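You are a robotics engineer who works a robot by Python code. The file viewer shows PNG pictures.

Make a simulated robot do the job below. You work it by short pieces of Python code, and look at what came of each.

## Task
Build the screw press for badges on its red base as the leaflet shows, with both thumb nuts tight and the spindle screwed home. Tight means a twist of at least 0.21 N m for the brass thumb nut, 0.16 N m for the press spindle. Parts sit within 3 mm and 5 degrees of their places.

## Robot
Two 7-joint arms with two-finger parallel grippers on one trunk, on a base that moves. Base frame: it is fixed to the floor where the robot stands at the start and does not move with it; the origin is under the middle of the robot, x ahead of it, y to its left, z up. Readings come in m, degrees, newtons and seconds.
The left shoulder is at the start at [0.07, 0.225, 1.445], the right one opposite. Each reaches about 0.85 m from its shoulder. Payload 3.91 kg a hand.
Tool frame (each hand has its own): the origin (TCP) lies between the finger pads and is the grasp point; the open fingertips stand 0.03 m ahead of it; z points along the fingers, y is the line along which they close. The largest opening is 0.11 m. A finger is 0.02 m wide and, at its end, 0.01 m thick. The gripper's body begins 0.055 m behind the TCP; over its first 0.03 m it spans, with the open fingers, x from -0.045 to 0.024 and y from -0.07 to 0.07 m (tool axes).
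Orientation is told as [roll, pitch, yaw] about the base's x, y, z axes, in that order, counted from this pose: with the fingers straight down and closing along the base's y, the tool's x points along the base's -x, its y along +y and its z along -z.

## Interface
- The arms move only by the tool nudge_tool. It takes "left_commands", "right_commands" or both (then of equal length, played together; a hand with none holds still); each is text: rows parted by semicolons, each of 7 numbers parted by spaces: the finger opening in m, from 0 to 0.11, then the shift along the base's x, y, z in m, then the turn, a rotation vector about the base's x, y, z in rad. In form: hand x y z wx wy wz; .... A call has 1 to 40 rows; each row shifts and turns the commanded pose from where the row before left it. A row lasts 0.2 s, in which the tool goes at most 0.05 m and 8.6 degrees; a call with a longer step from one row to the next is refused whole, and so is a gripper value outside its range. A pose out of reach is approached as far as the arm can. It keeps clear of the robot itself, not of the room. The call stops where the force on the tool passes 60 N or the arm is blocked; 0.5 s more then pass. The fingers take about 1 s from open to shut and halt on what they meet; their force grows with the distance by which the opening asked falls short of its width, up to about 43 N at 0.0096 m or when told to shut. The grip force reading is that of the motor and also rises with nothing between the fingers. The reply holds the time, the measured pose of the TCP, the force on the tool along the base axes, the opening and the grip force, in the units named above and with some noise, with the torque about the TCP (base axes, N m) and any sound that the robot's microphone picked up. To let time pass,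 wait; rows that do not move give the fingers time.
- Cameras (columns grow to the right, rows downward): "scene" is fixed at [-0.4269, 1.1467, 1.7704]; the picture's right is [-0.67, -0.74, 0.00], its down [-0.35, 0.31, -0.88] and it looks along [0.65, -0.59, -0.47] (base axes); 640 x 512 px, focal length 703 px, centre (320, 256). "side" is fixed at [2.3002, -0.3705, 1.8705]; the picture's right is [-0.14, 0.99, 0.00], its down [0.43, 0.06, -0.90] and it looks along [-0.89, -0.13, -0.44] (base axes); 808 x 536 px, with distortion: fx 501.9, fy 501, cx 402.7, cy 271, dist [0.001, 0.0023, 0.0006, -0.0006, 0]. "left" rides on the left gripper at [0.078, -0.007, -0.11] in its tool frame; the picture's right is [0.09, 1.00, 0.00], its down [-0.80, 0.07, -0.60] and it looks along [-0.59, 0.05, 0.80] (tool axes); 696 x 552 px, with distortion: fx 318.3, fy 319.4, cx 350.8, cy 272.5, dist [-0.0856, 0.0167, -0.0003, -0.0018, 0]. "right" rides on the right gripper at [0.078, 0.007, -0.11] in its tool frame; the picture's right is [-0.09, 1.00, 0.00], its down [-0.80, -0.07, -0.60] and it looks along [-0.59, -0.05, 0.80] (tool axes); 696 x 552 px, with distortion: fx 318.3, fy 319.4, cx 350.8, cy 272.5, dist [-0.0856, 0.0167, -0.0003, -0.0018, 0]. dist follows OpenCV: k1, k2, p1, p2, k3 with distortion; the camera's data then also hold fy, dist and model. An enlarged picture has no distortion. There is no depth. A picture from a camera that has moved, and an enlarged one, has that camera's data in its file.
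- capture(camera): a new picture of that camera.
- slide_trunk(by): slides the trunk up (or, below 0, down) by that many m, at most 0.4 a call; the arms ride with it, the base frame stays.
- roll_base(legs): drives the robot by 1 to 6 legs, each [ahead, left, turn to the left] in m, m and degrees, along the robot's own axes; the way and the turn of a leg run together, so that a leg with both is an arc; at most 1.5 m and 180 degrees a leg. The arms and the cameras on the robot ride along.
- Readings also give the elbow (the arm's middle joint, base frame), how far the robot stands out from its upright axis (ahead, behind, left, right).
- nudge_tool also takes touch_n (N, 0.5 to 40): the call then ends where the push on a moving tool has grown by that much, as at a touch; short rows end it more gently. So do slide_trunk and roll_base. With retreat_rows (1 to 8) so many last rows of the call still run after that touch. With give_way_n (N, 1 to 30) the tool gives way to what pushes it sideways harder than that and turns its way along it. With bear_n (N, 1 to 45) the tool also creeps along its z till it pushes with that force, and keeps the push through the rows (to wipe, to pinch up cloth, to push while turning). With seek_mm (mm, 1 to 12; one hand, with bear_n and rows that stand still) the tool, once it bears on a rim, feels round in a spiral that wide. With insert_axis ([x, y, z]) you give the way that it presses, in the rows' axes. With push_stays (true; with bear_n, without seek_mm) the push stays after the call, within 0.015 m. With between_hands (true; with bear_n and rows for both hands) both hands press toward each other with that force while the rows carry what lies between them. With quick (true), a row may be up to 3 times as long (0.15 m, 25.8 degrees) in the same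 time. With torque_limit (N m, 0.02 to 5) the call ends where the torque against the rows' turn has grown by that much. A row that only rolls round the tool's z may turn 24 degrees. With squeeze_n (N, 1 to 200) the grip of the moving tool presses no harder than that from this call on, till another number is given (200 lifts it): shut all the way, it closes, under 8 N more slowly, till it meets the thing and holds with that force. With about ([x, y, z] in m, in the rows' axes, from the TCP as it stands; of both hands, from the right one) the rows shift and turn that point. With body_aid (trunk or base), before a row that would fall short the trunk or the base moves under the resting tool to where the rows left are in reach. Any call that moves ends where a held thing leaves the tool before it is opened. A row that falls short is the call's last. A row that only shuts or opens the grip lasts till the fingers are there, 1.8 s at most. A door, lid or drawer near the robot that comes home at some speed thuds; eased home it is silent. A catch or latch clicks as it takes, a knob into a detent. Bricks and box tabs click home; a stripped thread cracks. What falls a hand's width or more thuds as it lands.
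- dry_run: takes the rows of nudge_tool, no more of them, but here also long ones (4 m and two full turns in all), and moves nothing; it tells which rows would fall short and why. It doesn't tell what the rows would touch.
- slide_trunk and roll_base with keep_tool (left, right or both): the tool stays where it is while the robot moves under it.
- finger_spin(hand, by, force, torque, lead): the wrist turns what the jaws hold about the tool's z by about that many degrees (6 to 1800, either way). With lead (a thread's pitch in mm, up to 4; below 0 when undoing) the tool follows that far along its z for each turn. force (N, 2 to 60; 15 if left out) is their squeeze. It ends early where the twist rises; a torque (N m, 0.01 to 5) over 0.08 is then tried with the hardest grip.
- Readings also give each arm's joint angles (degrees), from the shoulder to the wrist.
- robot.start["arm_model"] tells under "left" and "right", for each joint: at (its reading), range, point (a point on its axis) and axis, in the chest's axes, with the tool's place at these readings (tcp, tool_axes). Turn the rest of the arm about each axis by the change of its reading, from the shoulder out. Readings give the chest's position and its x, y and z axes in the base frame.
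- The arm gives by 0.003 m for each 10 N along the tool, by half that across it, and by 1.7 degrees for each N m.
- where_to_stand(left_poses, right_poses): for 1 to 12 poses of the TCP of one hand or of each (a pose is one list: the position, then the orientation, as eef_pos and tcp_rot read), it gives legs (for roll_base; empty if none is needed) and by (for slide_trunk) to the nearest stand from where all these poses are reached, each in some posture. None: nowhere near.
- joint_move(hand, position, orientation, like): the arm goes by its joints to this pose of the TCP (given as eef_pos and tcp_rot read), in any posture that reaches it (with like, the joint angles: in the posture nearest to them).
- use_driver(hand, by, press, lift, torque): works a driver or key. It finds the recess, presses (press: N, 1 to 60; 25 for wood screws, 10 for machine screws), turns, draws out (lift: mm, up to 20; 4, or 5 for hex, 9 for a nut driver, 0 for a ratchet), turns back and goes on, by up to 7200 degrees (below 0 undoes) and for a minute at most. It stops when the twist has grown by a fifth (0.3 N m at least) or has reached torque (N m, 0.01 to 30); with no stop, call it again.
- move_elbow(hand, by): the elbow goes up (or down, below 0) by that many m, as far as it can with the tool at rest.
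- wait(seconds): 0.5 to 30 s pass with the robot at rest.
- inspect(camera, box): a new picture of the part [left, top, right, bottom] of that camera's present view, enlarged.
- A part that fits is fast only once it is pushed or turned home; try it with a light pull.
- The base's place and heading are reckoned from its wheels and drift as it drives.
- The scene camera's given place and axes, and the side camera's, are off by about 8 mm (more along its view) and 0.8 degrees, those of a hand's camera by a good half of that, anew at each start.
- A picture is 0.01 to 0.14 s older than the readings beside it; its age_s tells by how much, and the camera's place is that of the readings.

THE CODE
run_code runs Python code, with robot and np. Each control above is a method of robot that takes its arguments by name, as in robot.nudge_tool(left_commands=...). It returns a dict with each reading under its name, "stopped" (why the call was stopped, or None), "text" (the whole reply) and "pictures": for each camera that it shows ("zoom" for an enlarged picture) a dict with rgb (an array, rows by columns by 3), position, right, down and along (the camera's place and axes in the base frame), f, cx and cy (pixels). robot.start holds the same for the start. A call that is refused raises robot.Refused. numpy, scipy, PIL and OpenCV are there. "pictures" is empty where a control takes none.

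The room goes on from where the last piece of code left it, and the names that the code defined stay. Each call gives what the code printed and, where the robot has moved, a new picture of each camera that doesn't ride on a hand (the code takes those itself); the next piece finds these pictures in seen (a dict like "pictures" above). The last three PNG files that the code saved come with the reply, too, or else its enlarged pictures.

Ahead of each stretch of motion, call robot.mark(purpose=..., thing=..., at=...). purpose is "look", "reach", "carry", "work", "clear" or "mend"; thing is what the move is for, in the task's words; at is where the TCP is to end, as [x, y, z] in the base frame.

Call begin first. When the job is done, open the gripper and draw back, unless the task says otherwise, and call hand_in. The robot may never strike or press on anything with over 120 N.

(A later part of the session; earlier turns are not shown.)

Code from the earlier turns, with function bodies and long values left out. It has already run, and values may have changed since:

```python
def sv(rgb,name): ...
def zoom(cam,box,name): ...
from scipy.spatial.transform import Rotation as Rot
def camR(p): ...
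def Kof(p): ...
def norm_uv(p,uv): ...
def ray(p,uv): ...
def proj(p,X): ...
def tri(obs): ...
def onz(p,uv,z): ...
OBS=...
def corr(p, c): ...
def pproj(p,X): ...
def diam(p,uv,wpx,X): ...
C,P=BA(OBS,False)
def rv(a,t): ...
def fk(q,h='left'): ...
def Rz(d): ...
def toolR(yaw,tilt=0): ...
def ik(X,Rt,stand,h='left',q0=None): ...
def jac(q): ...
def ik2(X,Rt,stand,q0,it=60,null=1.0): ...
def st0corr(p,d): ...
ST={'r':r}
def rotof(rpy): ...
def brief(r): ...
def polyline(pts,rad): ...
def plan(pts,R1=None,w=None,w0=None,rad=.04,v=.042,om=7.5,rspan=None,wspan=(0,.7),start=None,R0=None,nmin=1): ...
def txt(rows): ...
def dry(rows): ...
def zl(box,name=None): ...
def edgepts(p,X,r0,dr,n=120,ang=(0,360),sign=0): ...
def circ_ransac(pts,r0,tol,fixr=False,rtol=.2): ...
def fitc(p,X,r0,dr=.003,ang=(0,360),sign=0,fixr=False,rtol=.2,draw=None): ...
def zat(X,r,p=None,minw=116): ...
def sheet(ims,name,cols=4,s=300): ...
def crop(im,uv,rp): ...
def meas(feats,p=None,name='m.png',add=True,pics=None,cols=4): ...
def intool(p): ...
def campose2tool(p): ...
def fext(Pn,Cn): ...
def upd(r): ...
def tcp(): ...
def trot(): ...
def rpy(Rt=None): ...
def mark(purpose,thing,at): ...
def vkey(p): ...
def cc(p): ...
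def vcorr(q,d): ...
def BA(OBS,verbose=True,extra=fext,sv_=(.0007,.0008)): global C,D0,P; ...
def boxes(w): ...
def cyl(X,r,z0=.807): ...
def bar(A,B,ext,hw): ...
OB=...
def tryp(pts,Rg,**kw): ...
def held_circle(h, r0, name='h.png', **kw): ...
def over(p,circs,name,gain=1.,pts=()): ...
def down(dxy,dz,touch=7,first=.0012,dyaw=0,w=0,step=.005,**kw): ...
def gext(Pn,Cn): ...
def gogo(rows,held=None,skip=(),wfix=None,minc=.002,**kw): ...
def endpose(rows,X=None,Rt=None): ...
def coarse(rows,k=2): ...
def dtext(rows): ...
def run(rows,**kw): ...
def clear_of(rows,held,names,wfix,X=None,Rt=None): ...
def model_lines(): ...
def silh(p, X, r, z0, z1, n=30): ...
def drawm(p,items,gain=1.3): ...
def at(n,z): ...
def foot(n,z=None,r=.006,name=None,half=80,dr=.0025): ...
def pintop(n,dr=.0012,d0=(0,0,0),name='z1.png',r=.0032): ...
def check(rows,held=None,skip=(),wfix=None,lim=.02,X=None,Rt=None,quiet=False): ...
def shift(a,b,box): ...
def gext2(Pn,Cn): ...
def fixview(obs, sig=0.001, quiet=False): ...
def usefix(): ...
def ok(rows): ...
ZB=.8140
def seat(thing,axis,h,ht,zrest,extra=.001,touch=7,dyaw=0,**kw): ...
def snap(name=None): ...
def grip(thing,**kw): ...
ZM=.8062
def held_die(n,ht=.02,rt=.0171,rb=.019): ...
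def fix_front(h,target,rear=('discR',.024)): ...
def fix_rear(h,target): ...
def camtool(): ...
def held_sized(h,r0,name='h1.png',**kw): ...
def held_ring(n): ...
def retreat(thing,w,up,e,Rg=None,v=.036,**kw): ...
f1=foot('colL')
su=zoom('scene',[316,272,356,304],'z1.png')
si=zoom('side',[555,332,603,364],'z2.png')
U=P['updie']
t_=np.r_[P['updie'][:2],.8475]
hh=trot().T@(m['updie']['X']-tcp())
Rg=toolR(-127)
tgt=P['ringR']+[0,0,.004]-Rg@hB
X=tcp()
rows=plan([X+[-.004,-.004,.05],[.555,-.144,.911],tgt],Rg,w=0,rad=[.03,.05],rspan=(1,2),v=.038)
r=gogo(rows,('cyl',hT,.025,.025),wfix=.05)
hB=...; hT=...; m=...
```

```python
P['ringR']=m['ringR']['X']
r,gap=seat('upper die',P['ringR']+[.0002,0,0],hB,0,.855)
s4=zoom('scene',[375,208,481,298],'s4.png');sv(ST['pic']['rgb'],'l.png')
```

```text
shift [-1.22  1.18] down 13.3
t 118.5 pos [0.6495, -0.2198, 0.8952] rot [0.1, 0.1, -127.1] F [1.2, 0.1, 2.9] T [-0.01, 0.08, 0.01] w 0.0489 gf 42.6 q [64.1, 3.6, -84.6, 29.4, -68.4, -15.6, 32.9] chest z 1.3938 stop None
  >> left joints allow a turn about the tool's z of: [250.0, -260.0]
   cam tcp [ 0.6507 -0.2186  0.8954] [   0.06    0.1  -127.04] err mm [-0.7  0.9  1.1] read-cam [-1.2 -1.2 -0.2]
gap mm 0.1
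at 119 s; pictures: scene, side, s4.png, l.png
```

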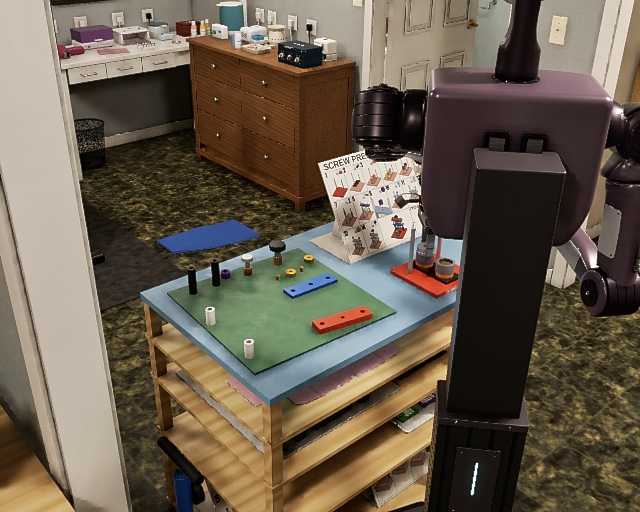

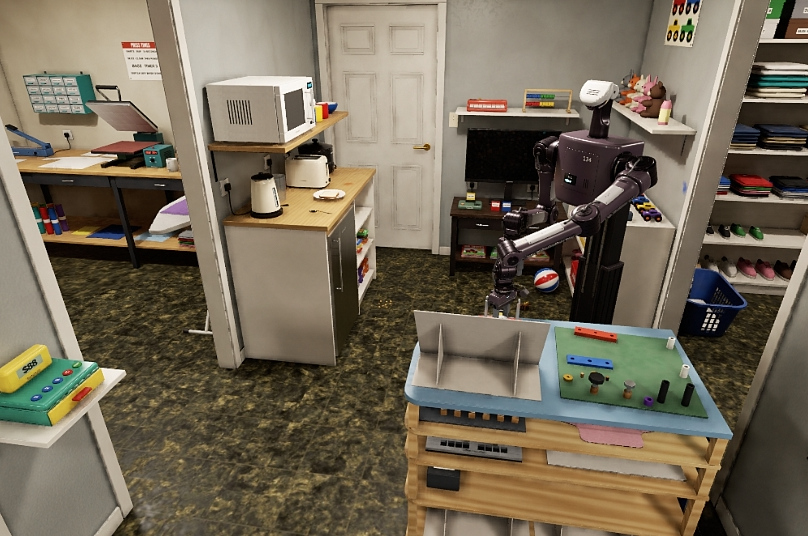

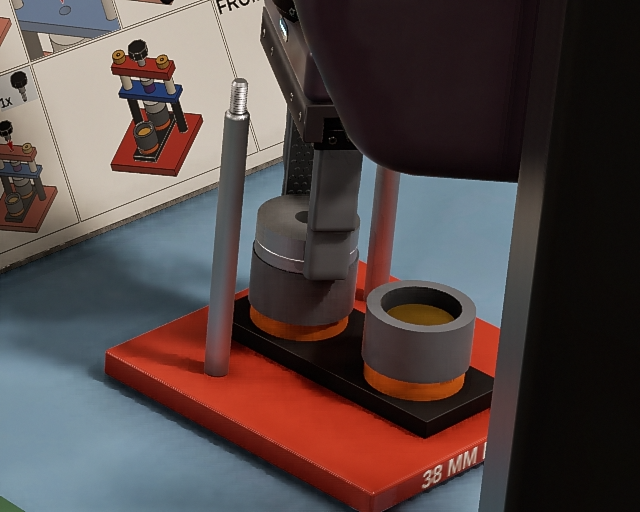

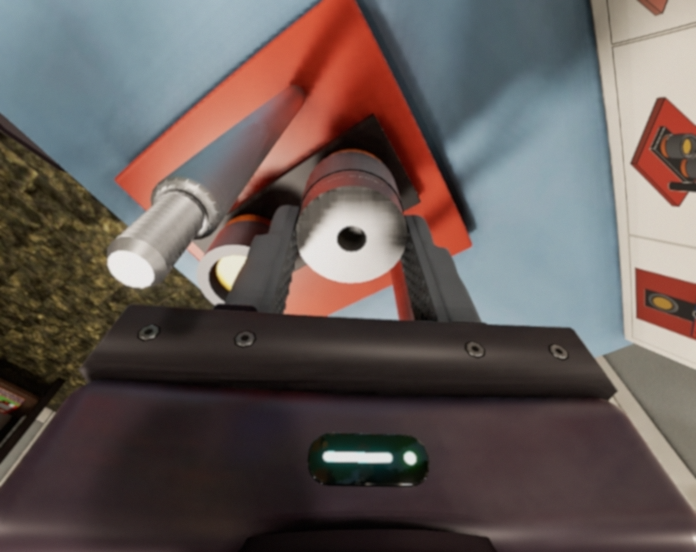

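```python
P['upd']=np.r_[P['ringR'][:2],.880];OB['upd']=cyl(P['upd'],.025,.862)
def chain(wps,X=None,Rt=None,w=.04):
    X=tcp() if X is None else X;Rt=trot() if Rt is None else Rt;rows=[]
    for p,yw in wps:
        R2=toolR(*yw) if isinstance(yw,tuple) else toolR(yw);rows.append([w,*(np.array(p)-X),*Rot.from_matrix(R2@Rt.T).as_rotvec()]);X=np.array(p,float);Rt=R2
    return rows
def dfull(rows): 
    try: return robot.dry_run(left_commands=txt(rows))['text']
    except Exception as e: return 'refused '+str(e)
X=tcp();cR=P['colR'];cL=P['colL'];b2=P['bt2'];b1_=P['bt1']
for yw in (-127,-100,-70):
  for dz0,dz1 in ((0,0),(.03,0),(.03,-.04)):
    W=[(X+[0,0,.04],-127),([.75,-.17,.935],-127),([b2[0],b2[1],.93+dz0],yw),([b2[0],b2[1],.90+dz0],yw),([.9,.24,.95+dz1],yw),([.70,-.16,1.07+dz1],yw),([cR[0],cR[1],1.07+dz1],yw),([cR[0],cR[1],.92+dz1],yw)]
    print(yw,dz0,dz1,dfull(chain(W))[:200])
```

```text
-127 0 0 every row is in reach
-127 0.03 0 every row is in reach
-127 0.03 -0.04 every row is in reach
-100 0 0 every row is in reach
-100 0.03 0 every row is in reach
-100 0.03 -0.04 every row is in reach
-70 0 0 left hand would fall short: row 8 (row 8: joint 3 at its end (1 is at the shoulder); short by 0.021 m and 0.0 degrees; another posture of the arm reaches the last pose; with body_aid the robot looks f
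-70 0.03 0 left hand would fall short: row 8 (row 8: joint 3 at its end (1 is at the shoulder); short by 0.021 m and 0.0 degrees; another posture of the arm reaches the last pose; with body_aid the robot looks f
-70 0.03 -0.04 left hand would fall short: row 8 (row 8: joint 3 at its end (1 is at the shoulder); short by 0.061 m and 0.0 degrees; another posture of the arm reaches the last pose; with body_aid the robot looks f
at 119 s; pictures: scene, side
```

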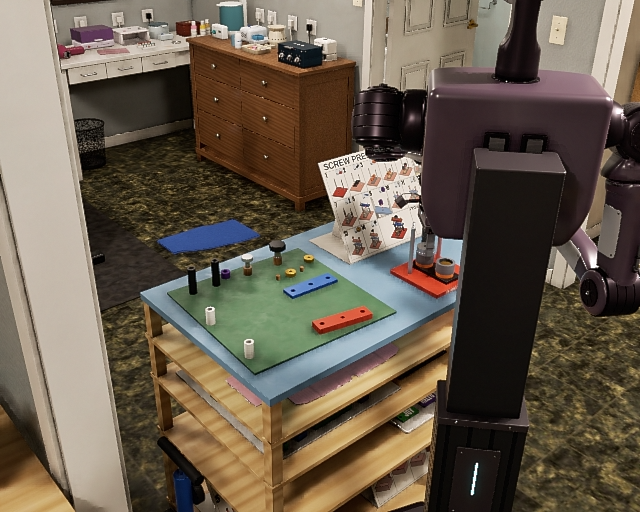

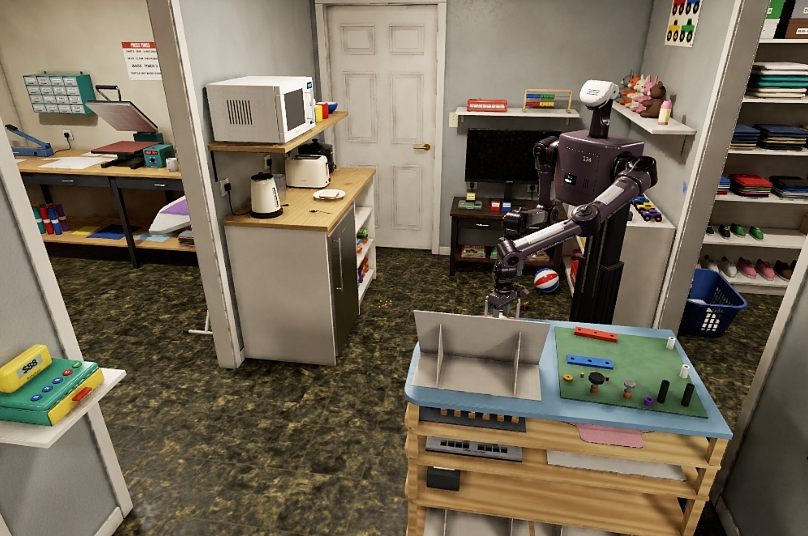

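```python
X=tcp()
rows=[[.061,0,0,0,0,0,0]]+[[.061,0,0,.014,0,0,0]]*2+plan([X+[0,0,.036],[.705,-.215,.94],[.73,-.16,.945]],toolR(-125),w=.061,w0=.061,rad=[.006,.025],v=.036,start=X+[0,0,.028],rspan=(1,3))
mark('clear','upper die',[.73,-.16,.945]);r=gogo(rows);sv(ST['pic']['rgb'],'l.png')
s4=zoom('scene',[375,208,481,298],'s4.png')
```

```text
8 rows; near: ringR/tip 4mm@0, upd/tip 5mm@0, colL/finger 10mm@5, ringF/tip 10mm@0, colR/body 11mm@0, colR/plug 13mm@1, dieR/tip 14mm@0, colL/tip 16mm@5, upd/finger 16mm@0, colL/body 19mm@1
every row is in reach
t 122.2 pos [0.7291, -0.1579, 0.9435] rot [-0.1, 0.2, -125.0] F [0.4, 0.2, -0.1] T [0.0, 0.0, 0.0] w 0.0608 gf 0.1 q [66.7, 21.2, -80.3, 45.5, -74.9, -16.1, 33.6] chest z 1.3953 stop None
  >> left joints allow a turn about the tool's z of: [240.0, -320.0]
   cam tcp [ 0.7304 -0.1602  0.9427] [   0.04    0.25 -125.02] err mm [ 0.4 -0.2 -2.3] read-cam [-1.3  2.3  0.8]
at 122 s; pictures: scene, side, l.png, s4.png
```

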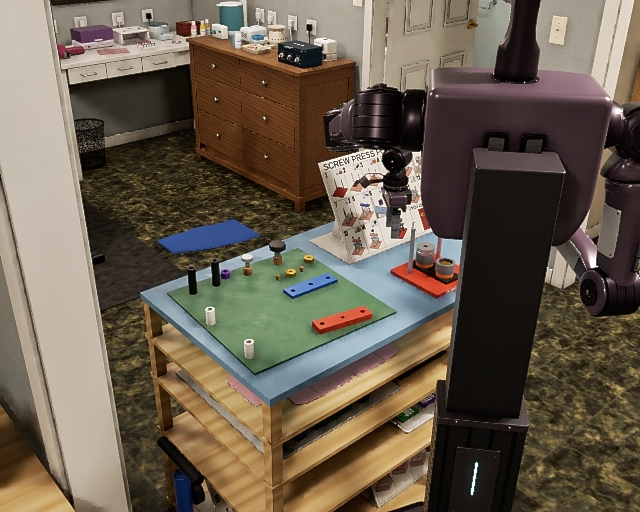

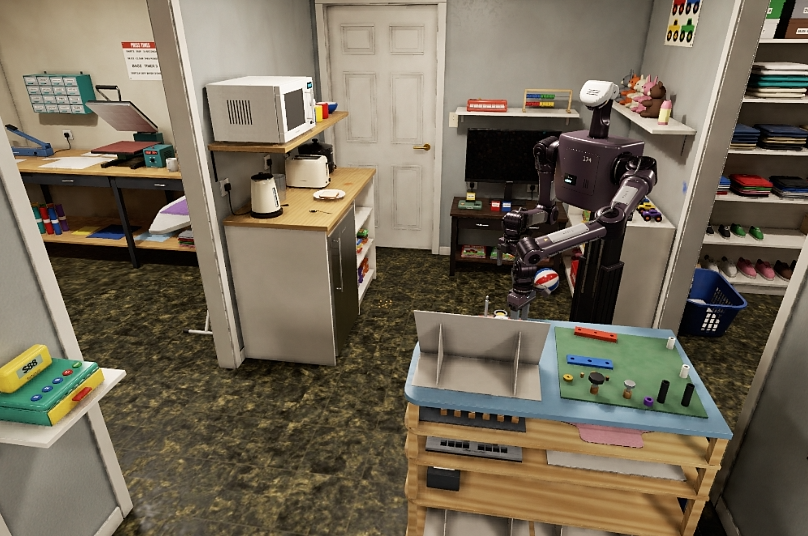

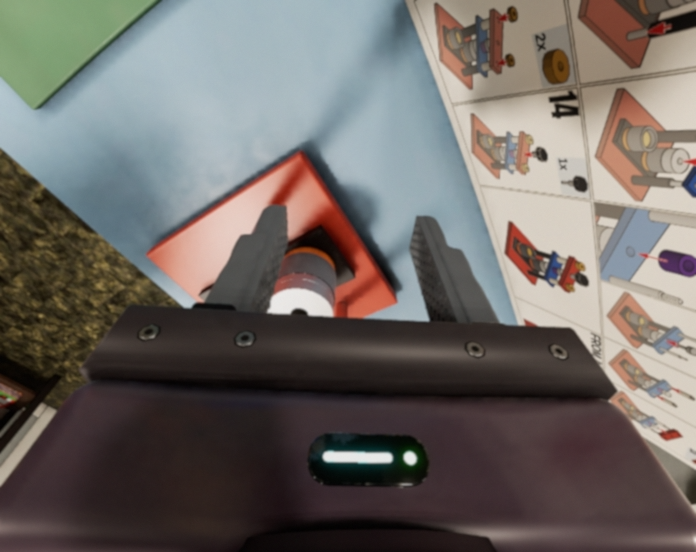

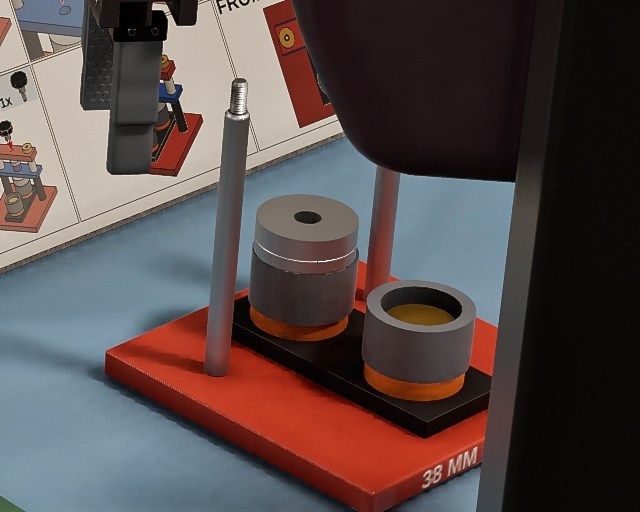

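```python
p=zl([490,170,696,330]);sv(np.rot90(p['rgb'],1),'z1.png')
BA(OBS,['bt1','bt2','purple','ram','spin','bluM','wh1','wh2','nut1','nut2'],gext2,(.001,.001)) if False else None
import io,contextlib
with contextlib.redirect_stdout(io.StringIO()): BA(OBS,False,gext2,(.001,.001))
for n in ['bt1','bt2','purple','ram','spin','bluM','wh1','wh2','nut1','nut2','colL','colR','pinR']: print(n,P[n])
t_=np.r_[P['bt2'][:2],.9005]
rows=plan([[.77,-.06,.945],t_+[-.006,-.008,.036],t_],toolR(-112),w=.036,rad=[.05,.022],rspan=(0,2))
mark('reach','black tube',t_)
r=gogo(rows);sv(ST['pic']['rgb'],'l.png')
m=meas([('bt2',.011),('bt1',.011)],add=False)
hh=trot().T@(m['bt2']['X']-tcp());print('in tool',hh*1000)
```

```text
bt1 [0.9547 0.3497 0.8811]
bt2 [0.9508 0.2802 0.8812]
purple [0.9698 0.2375 0.8242]
ram [0.9453 0.1802 0.8608]
spin [0.9395 0.0815 0.8694]
bluM [0.7805 0.0914 0.8162]
wh1 [0.6333 0.3968 0.8456]
wh2 [0.8047 0.391  0.8463]
nut1 [0.8619 0.0955 0.821 ]
nut2 [0.8921 0.0054 0.8215]
colL [ 0.6541 -0.1595  0.9708]
colR [ 0.6534 -0.2747  0.9708]
pinR [ 0.6538 -0.217   0.8454]
14 rows; near: bt2/tip 6mm@13
every row is in reach
t 125.6 pos [0.9522, 0.283, 0.9013] rot [0.1, -0.1, -112.1] F [0.4, -0.2, 0.2] T [-0.02, -0.03, 0.01] w 0.0357 gf 0.0 q [56.4, 52.7, -90.9, 16.6, -61.1, 19.9, -4.6] chest z 1.3951 stop None
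  >> left joints allow a turn about the tool's z of: [210.0, -180.0]
   cam tcp [0.954  0.2831 0.9008] [   0.08   -0.05 -112.25] err mm [3.2 2.8 0.3] read-cam [-1.8 -0.1  0.5]
bt2 [0.9531 0.2806 0.8812] d [2.31 0.38] D 21.81 inl 0.93 n 120
bt1 [0.9569 0.3502 0.8811] d [2.25 0.45] D 21.80 inl 0.95 n 120
in tool [-2.5989  0.0687 19.5758]
at 126 s; pictures: scene, side, z1.png, l.png, m.png
```

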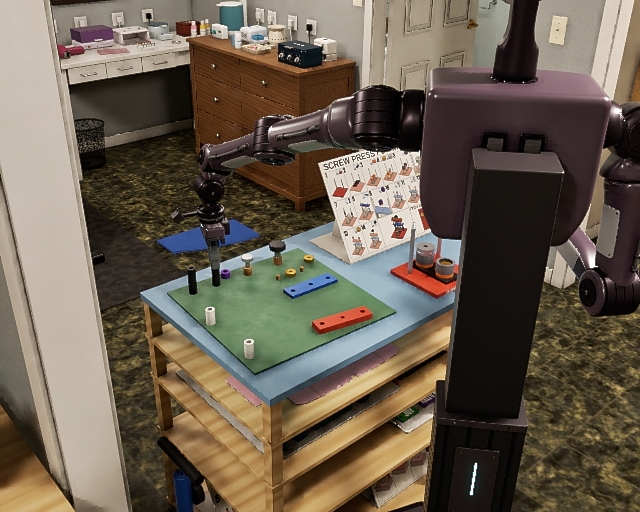

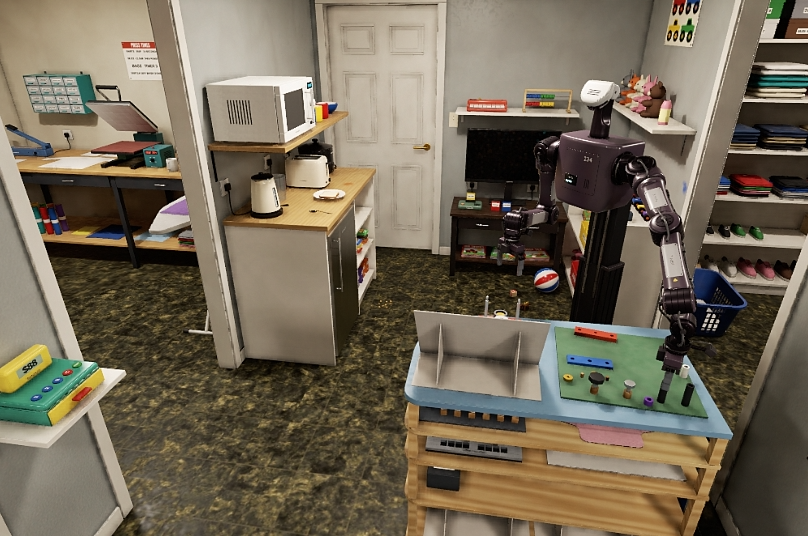

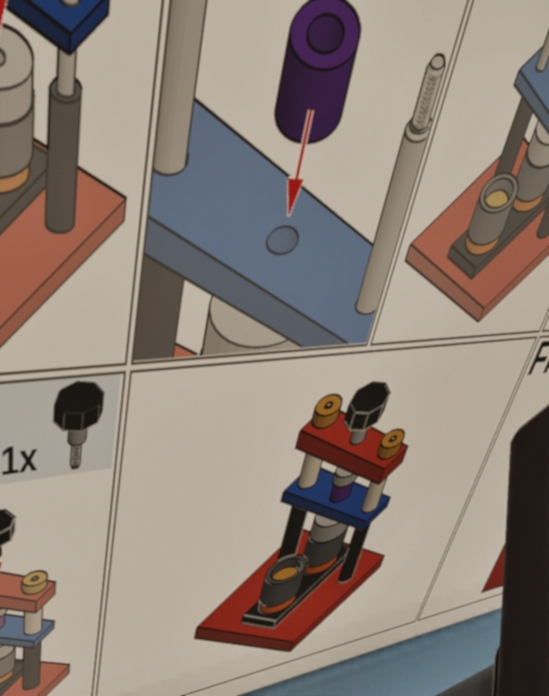

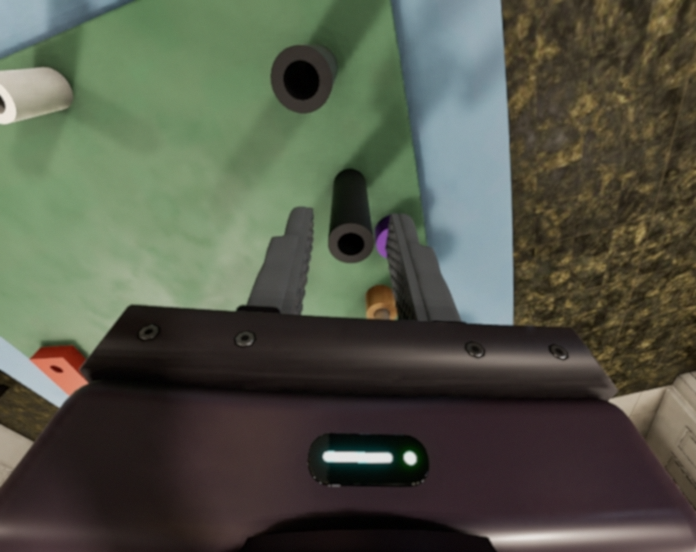

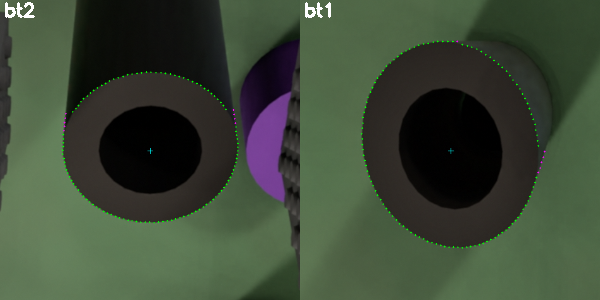

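```python
for n in m: OBS[n].append((m[n]['pic'],m[n]['uv']))
fixview([(m[n]['pic'],m[n]['uv'],P[n],2) for n in m])
r=grip('black tube')
def held_tube(h,L,r0=.01092):
    hT=held_sized(h,r0,dr=.0015);ob=held_circle(hT+[0,0,L],r0,dr=.002,ang=(100,260),fixr=True,name='h2.png');return hT,ob['h']
hT,hB=held_tube(hh*[1,0,1],.075)
del OB['bt2']
Rg=toolR(-112);tgt=P['colR']+[0,0,.005]-Rg@hB;X=tcp()
rows=plan([X+[-.003,-.003,.05],[.72,-.12,1.075],tgt],Rg,w=0,rad=[.035,.08])
check(rows,('cyl',hT,.011,.075),wfix=.022);print(tgt,dfull(rows+[[0,0,0,-.15,0,0,0]]))
```

```text
view shift [-2.27 -0.43 -0.07] res [-0.3 -0.   0.1  0.1] tcp [0.9517 0.2826 0.9007]
t 126.6 pos [0.9517, 0.2819, 0.9006] rot [0.0, -0.2, -112.2] F [-0.2, 0.2, 0.8] T [-0.04, 0.0, 0.02] w 0.0209 gf 43.1 q [56.5, 52.3, -91.6, 16.0, -61.1, 20.6, -4.5] chest z 1.395 stop None
  >> left joints allow a turn about the tool's z of: [210.0, -180.0]
   cam tcp [0.9528 0.2816 0.9   ] [   0.04   -0.28 -112.23] err mm [ 1.1 -1.  -0.7] read-cam [-1.1  0.3  0.6]
in tool [-1.51  0.02 19.58] D 21.86 inl 0.73
  by size [-1.43  0.02 19.44]
in tool [-1.26 -0.6  94.44] D 21.84 inl 0.94
18 rows; near: colR/held 5mm@17
[ 0.6545 -0.2738  1.0702] left hand would fall short: row 19 (row 19: joint 3 at its end (1 is at the shoulder); short by 0.011 m and 0.0 degrees; another posture of the arm reaches the last pose; with body_aid the robot looks for a place from which the rows are in reach)
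at 127 s; pictures: scene, side, h1.png, h2.png
```

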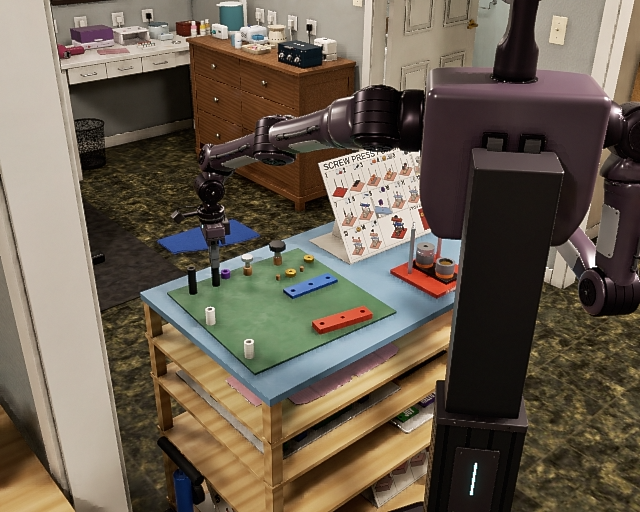

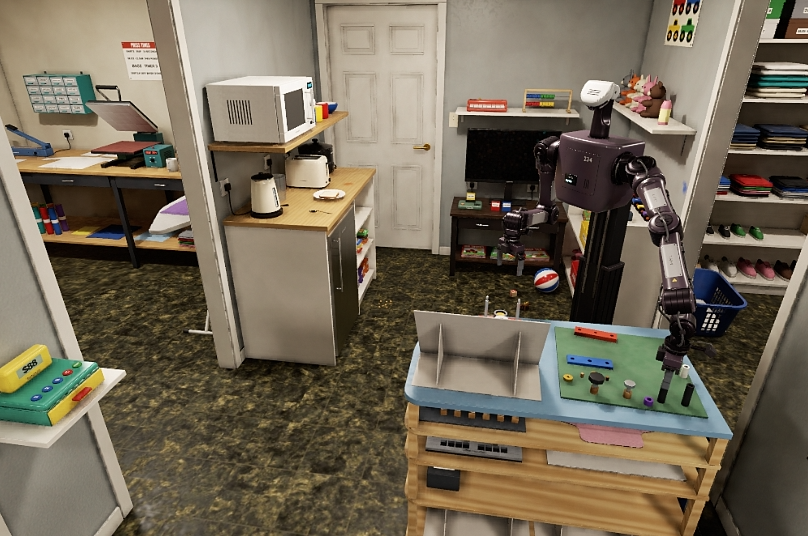

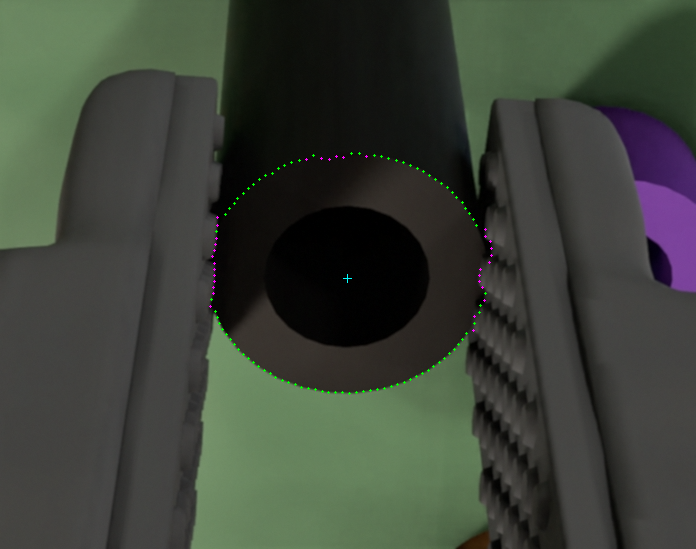

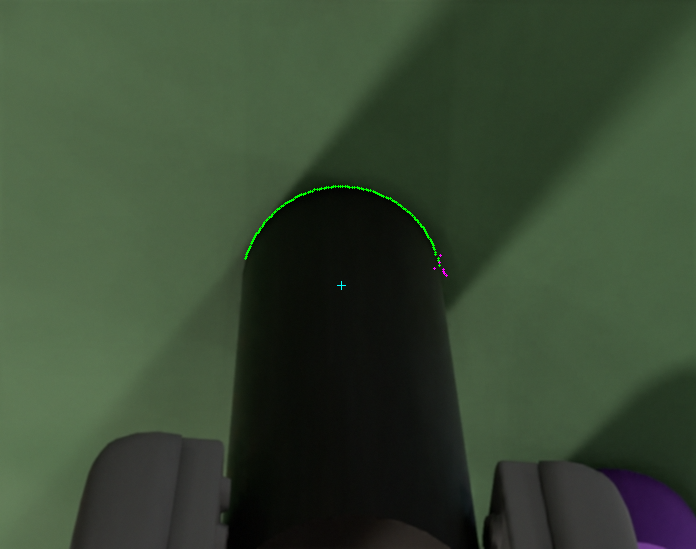

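```python
X=tcp();bm=P['bluM'];pu=P['purple'];pr=P['pinR']
for t in (.025,.035,.05):
  for yw in (-112,-127):
    W=[(X+[0,0,.04],-112),([.72,-.12,1.075],yw),([cR[0],cR[1],1.07],yw),([cR[0],cR[1],.92+t],yw),([cR[0],cR[1],1.015+t],yw),([.72,-.12,1.015+t],yw),([b1_[0],b1_[1],.94+t],yw),([b1_[0],b1_[1],.90+t],yw),([.94,.32,.96+t],yw),([.70,-.08,1.075+t],yw),([cL[0],cL[1],1.07+t],yw),([cL[0],cL[1],.92+t],yw),([cL[0],cL[1],1.015+t],yw),
       ([bm[0],bm[1],.88+t],-93),([bm[0],bm[1],.84+t],-93),([.70,-.05,1.02+t],-90),([pr[0],pr[1],1.015+t],-90),([pr[0],pr[1],.922+t],-90),([pr[0],pr[1],1.0+t],-90),([pu[0],pu[1],.90+t],-100),([pu[0],pu[1],.842+t],-100)]
    print(t,yw,dfull(chain(W))[:230])
```

```text
0.025 -112 refused row 20 goes too far
0.025 -127 refused row 20 goes too far
0.035 -112 refused row 20 goes too far
0.035 -127 refused row 20 goes too far
0.05 -112 refused row 20 goes too far
0.05 -127 refused row 20 goes too far
at 127 s; pictures: scene, side
```

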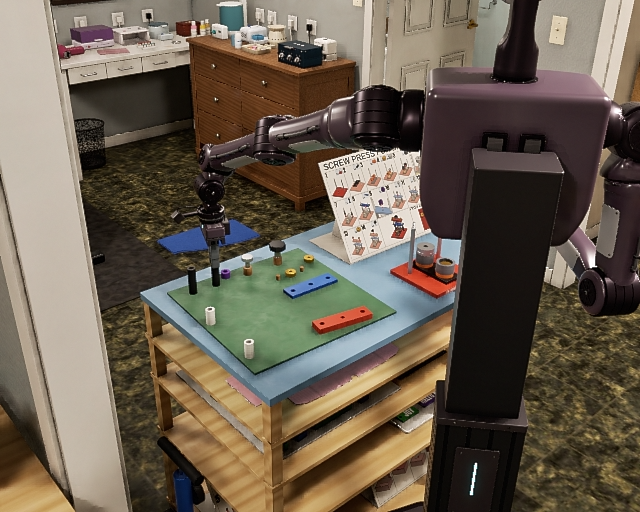

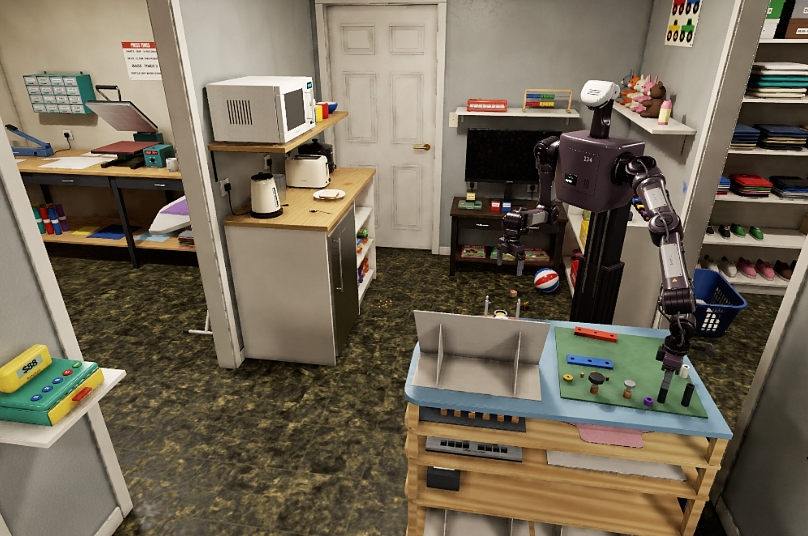

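```python
for t in (.03,.045,.06):
  for yw in (-112,-127):
    W=[(X+[0,0,.04],-112),([.72,-.12,1.075],yw),([cR[0],cR[1],1.07],yw),([cR[0],cR[1],.92+t],yw),([cR[0],cR[1],1.015+t],yw),([.72,-.12,1.015+t],yw),([b1_[0],b1_[1],.94+t],yw),([b1_[0],b1_[1],.90+t],yw),([.94,.32,.96+t],yw),([.70,-.08,1.075+t],yw),([cL[0],cL[1],1.07+t],yw),([cL[0],cL[1],.92+t],yw),([cL[0],cL[1],1.015+t],yw),
       ([bm[0],bm[1],.88+t],-93),([bm[0],bm[1],.84+t],-93),([.70,-.05,1.02+t],-90),([pr[0],pr[1],1.015+t],-90),([pr[0],pr[1],.922+t],-90)]
    print(t,yw,dfull(chain(W))[:230])
```

```text
0.03 -112 every row is in reach
0.03 -127 every row is in reach
0.045 -112 every row is in reach
0.045 -127 every row is in reach
0.06 -112 every row is in reach
0.06 -127 every row is in reach
at 127 s; pictures: scene, side
```

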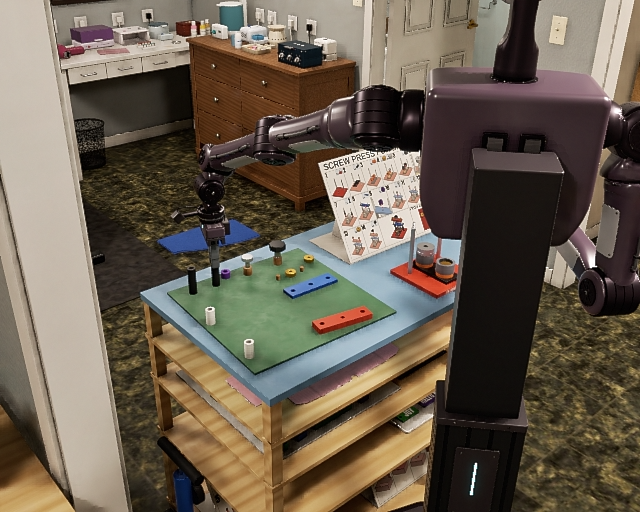

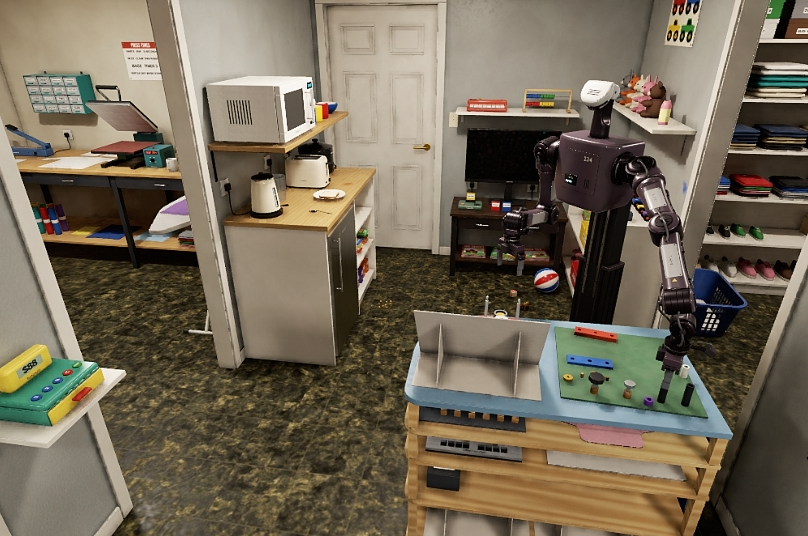

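```python
mark('carry','black tube',tgt)
r=gogo(rows,('cyl',hT,.011,.075),wfix=.022);sv(ST['pic']['rgb'],'l.png')
hT,hB=held_tube(hT,.075)
za=zat(P['colR']-[0,0,.01],.012);zb_=zat(P['colL'],.006)
sheet([drawm(za,[('c',P['colR'],.003),('s',P['colR'],.006,.86,.95),('s',P['colR'],.004,.955,.969)]),drawm(zb_,[('c',P['colL'],.003),('s',P['colL'],.006,.86,.95)])],'z1.png',2,696)
```

```text
18 rows; near: colR/held 5mm@17
every row is in reach
t 131.0 pos [0.6538, -0.2736, 1.0699] rot [0.1, 0.2, -112.1] F [0.0, -0.2, 0.1] T [0.0, 0.01, 0.03] w 0.0209 gf 43.3 q [91.7, -0.9, -114.7, 39.2, -74.9, 19.8, 68.7] chest z 1.3948 stop None
  >> left joints allow a turn about the tool's z of: [260.0, -110.0]
   cam tcp [ 0.655  -0.2755  1.0699] [   0.16    0.03 -112.22] err mm [ 0.6 -1.8 -0.3] read-cam [-1.2  1.9  0. ]
in tool [-1.48  0.01 19.44] D 21.79 inl 0.72
  by size [-1.67  0.03 19.75]
in tool [-1.52 -0.58 94.75] D 21.84 inl 1.00
at 131 s; pictures: scene, side, h1.png, h2.png, z1.png
```

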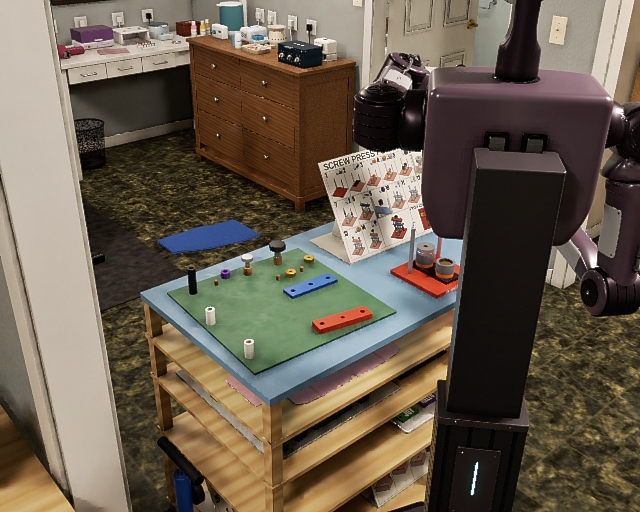

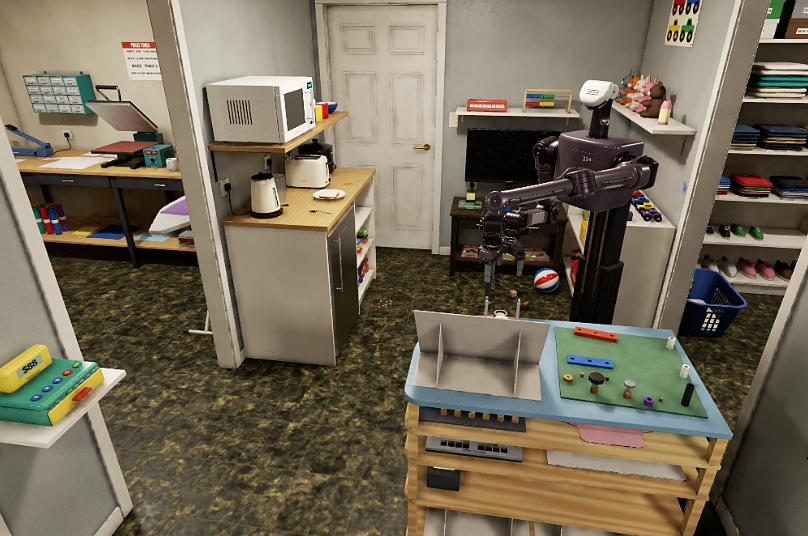

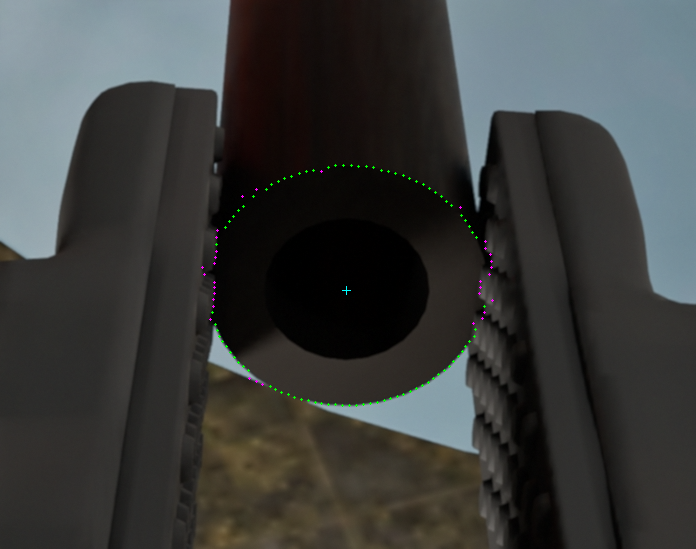

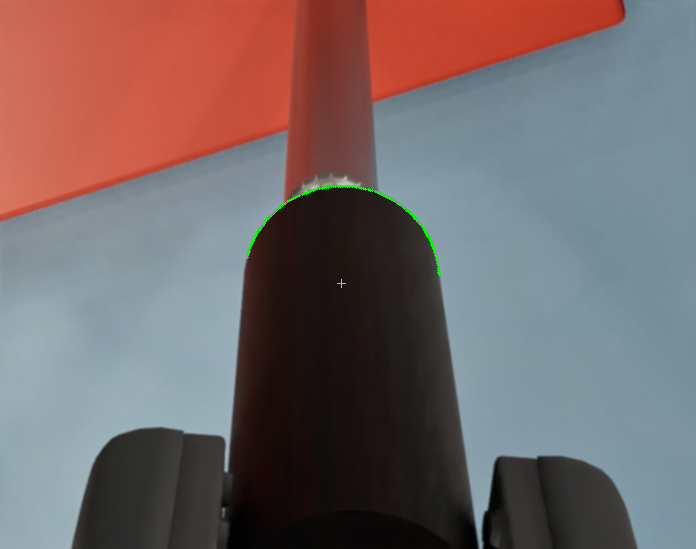

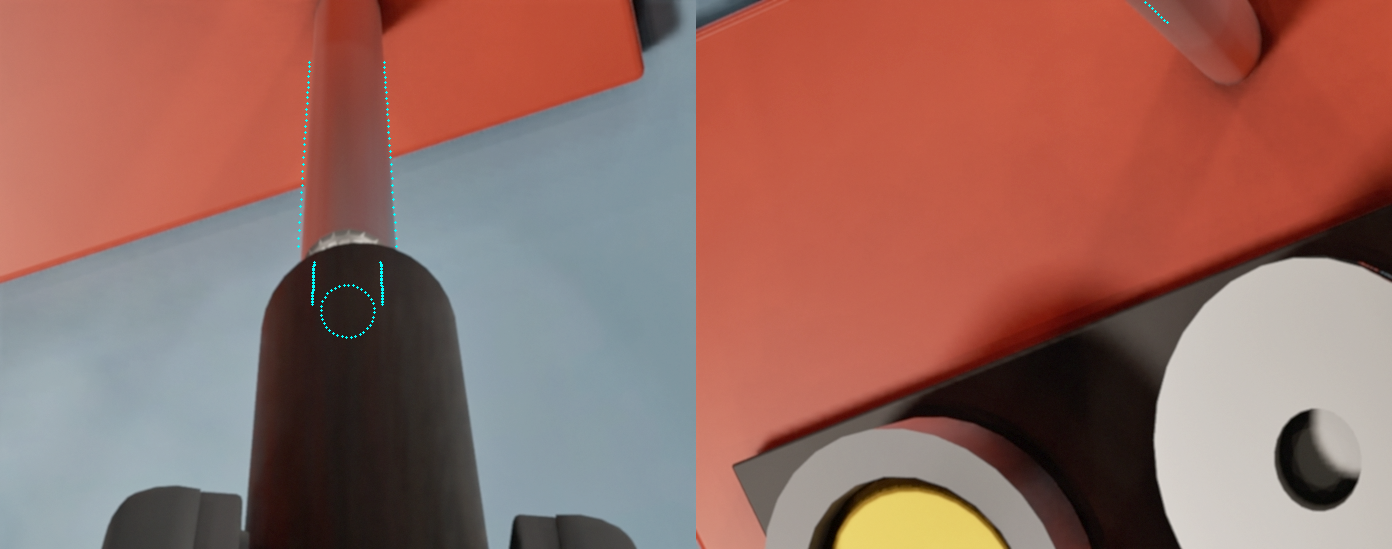

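```python
f1=foot('colL');f2=foot('colR')
fixview([(f1['pic'],f1['uv'],at('colL',ZB),3.),(f2['pic'],f2['uv'],at('colR',ZB),2.)])
m=meas([('upd',.0067),('upd',.0249),('ringF',.02588)],add=False)
print('off',(P['colR']-tcp()-trot()@hB)*1000,'tube axis',trot()@(hB-hT)/.075)
za=zat(P['colR']-[0,0,.04],.012)
sheet([f1['im'],f2['im'],drawm(za,[('c',P['colR'],.003),('s',P['colR'],.006,.82,.95),('c',at('colR',.9505),.006)])],'z1.png',3,600)
```

```text
foot colL d [-0.45 -1.96] inl 0.67
foot colR d [-0.7  -2.56] inl 0.87
view shift [ 0.52  2.13 -0.62] res [-0.1  0.4  0.1 -1. ] tcp [ 0.6555 -0.2734  1.0693]
upd [ 0.6534 -0.2165  0.88  ] d [0.33 0.68] D 13.30 inl 1.00 n 120
upd [ 0.6534 -0.2165  0.88  ] d [0.31 0.68] D 49.66 inl 1.00 n 120
ringF [ 0.5802 -0.2172  0.862 ] d [ 0.99 -0.05] D 51.53 inl 0.97 n 120
off [-1.251  -0.0836 -3.7495] tube axis [-0.0039  0.0044 -1.    ]
at 131 s; pictures: m.png, z1.png
```

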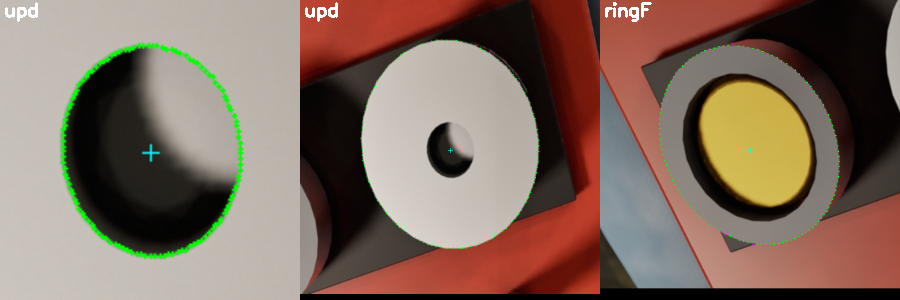

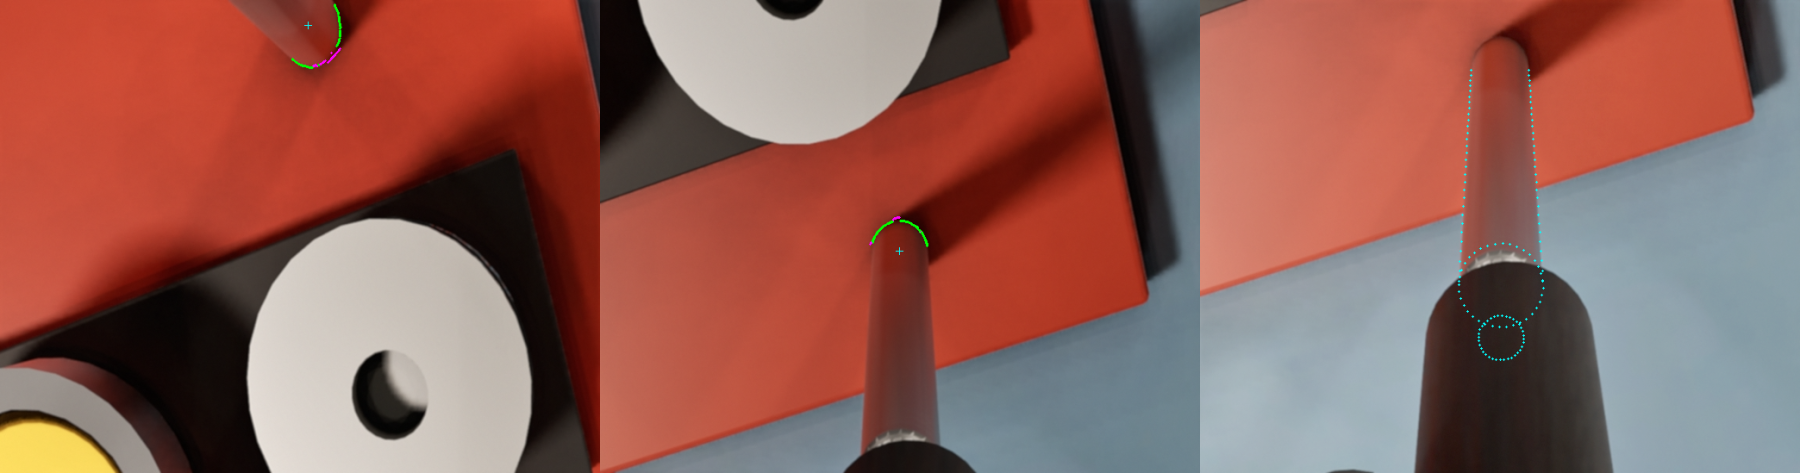

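```python
P['upd']=m['upd']['X'];P['ringF']=m['ringF']['X']
Xh=tcp()+trot()@hB;dd=(P['colR']-Xh)[:2]+[.0001,-.0002];dz=tcp()[2]-.919-.06
mark('carry','black tube',[tcp()[0]+dd[0],tcp()[1]+dd[1],.919])
r=down(dd,dz,touch=10,first=.0008)
if r['stopped'] is None:
    r=upd(robot.slide_trunk(by=-.06,touch_n=10));brief(r);snap('l.png');print(tcp())
s4=zoom('side',[450,255,570,335],'s4.png')
```

```text
t 133.1 pos [0.6534, -0.2733, 1.0499] rot [0.1, 0.2, -112.1] F [0.2, -0.4, -1.2] T [-0.01, -0.01, -0.01] w 0.0209 gf 43.2 q [89.3, -1.6, -115.2, 37.4, -73.3, 19.0, 68.3] chest z 1.3948 stop stopped in row 8 (left hand): the force on the tool changed by as much as was asked; the commanded pose now lies on the row's line, as far along as the tool got
  >> left joints allow a turn about the tool's z of: [260.0, -120.0] | stopped in row 8 (left hand): the force on the tool changed by as much as was asked; the commanded pose now lies on the row's line, as far along as the tool got
   cam tcp [ 0.6543 -0.2733  1.0492] [   0.09    0.12 -112.03] err mm [-0.1  0.4 70.2] read-cam [-0.9  0.   0.7]
at 133 s; pictures: scene, side, s4.png
```

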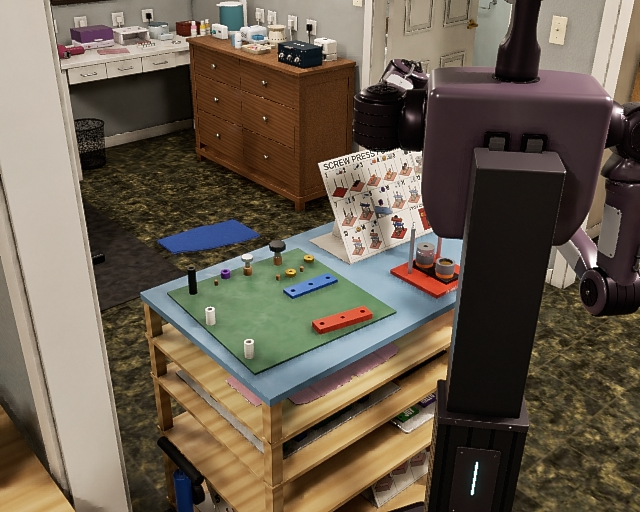

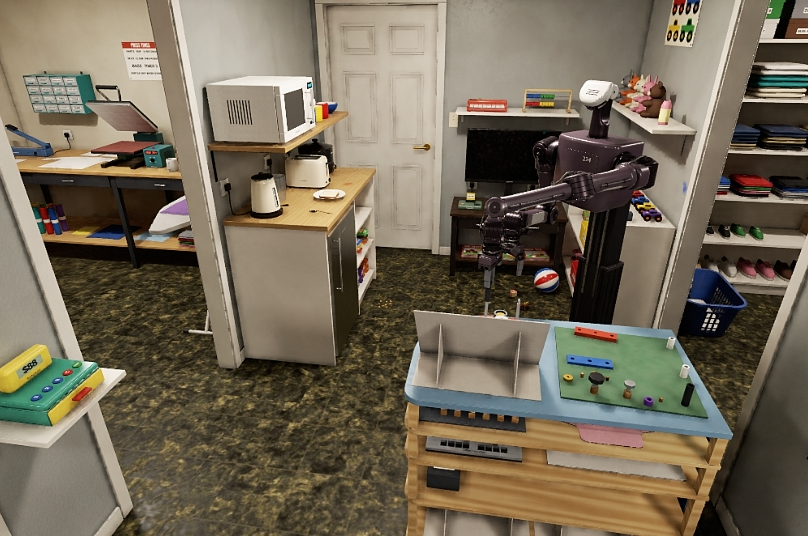

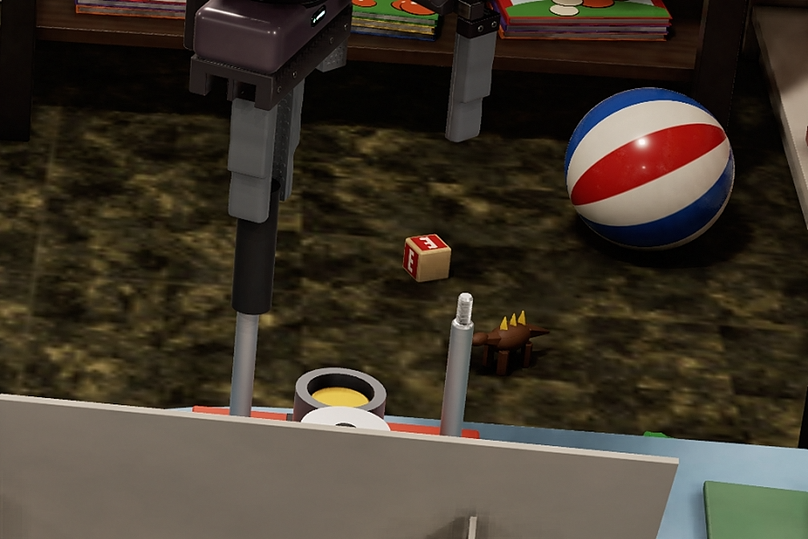

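```python
hT2,hB2=held_tube(hT,.075)
f1=foot('colL');f2=foot('colR');m=meas([('upd',.0249)],add=False)
za=zat(at('colR',.94),.012)
s5=zoom('side',[470,285,506,312],'s5.png');s5['cam']='side';s5['st0']=True
sheet([drawm(za,[('s',P['colR'],.006,.82,.95),('c',tcp()+trot()@hB2,.011)]),drawm(s5,[('s',P['colR'],.006,.89,.95),('s',P['colR'],.011,.955,1.0)],1.6)],'z1.png',2,800)
```

```text
in tool [-1.68  0.03 19.75] D 21.84 inl 0.76
  by size [-1.69  0.03 19.77]
in tool [-1.51 -0.56 94.77] D 21.84 inl 1.00
foot colL d [-1.92  0.06] inl 0.76
foot colR d [-1.78 -0.8 ] inl 0.81
upd [ 0.6516 -0.2168  0.88  ] d [-1.83 -0.38] D 49.91 inl 1.00 n 120
at 133 s; pictures: m.png, s5.png, z1.png
```

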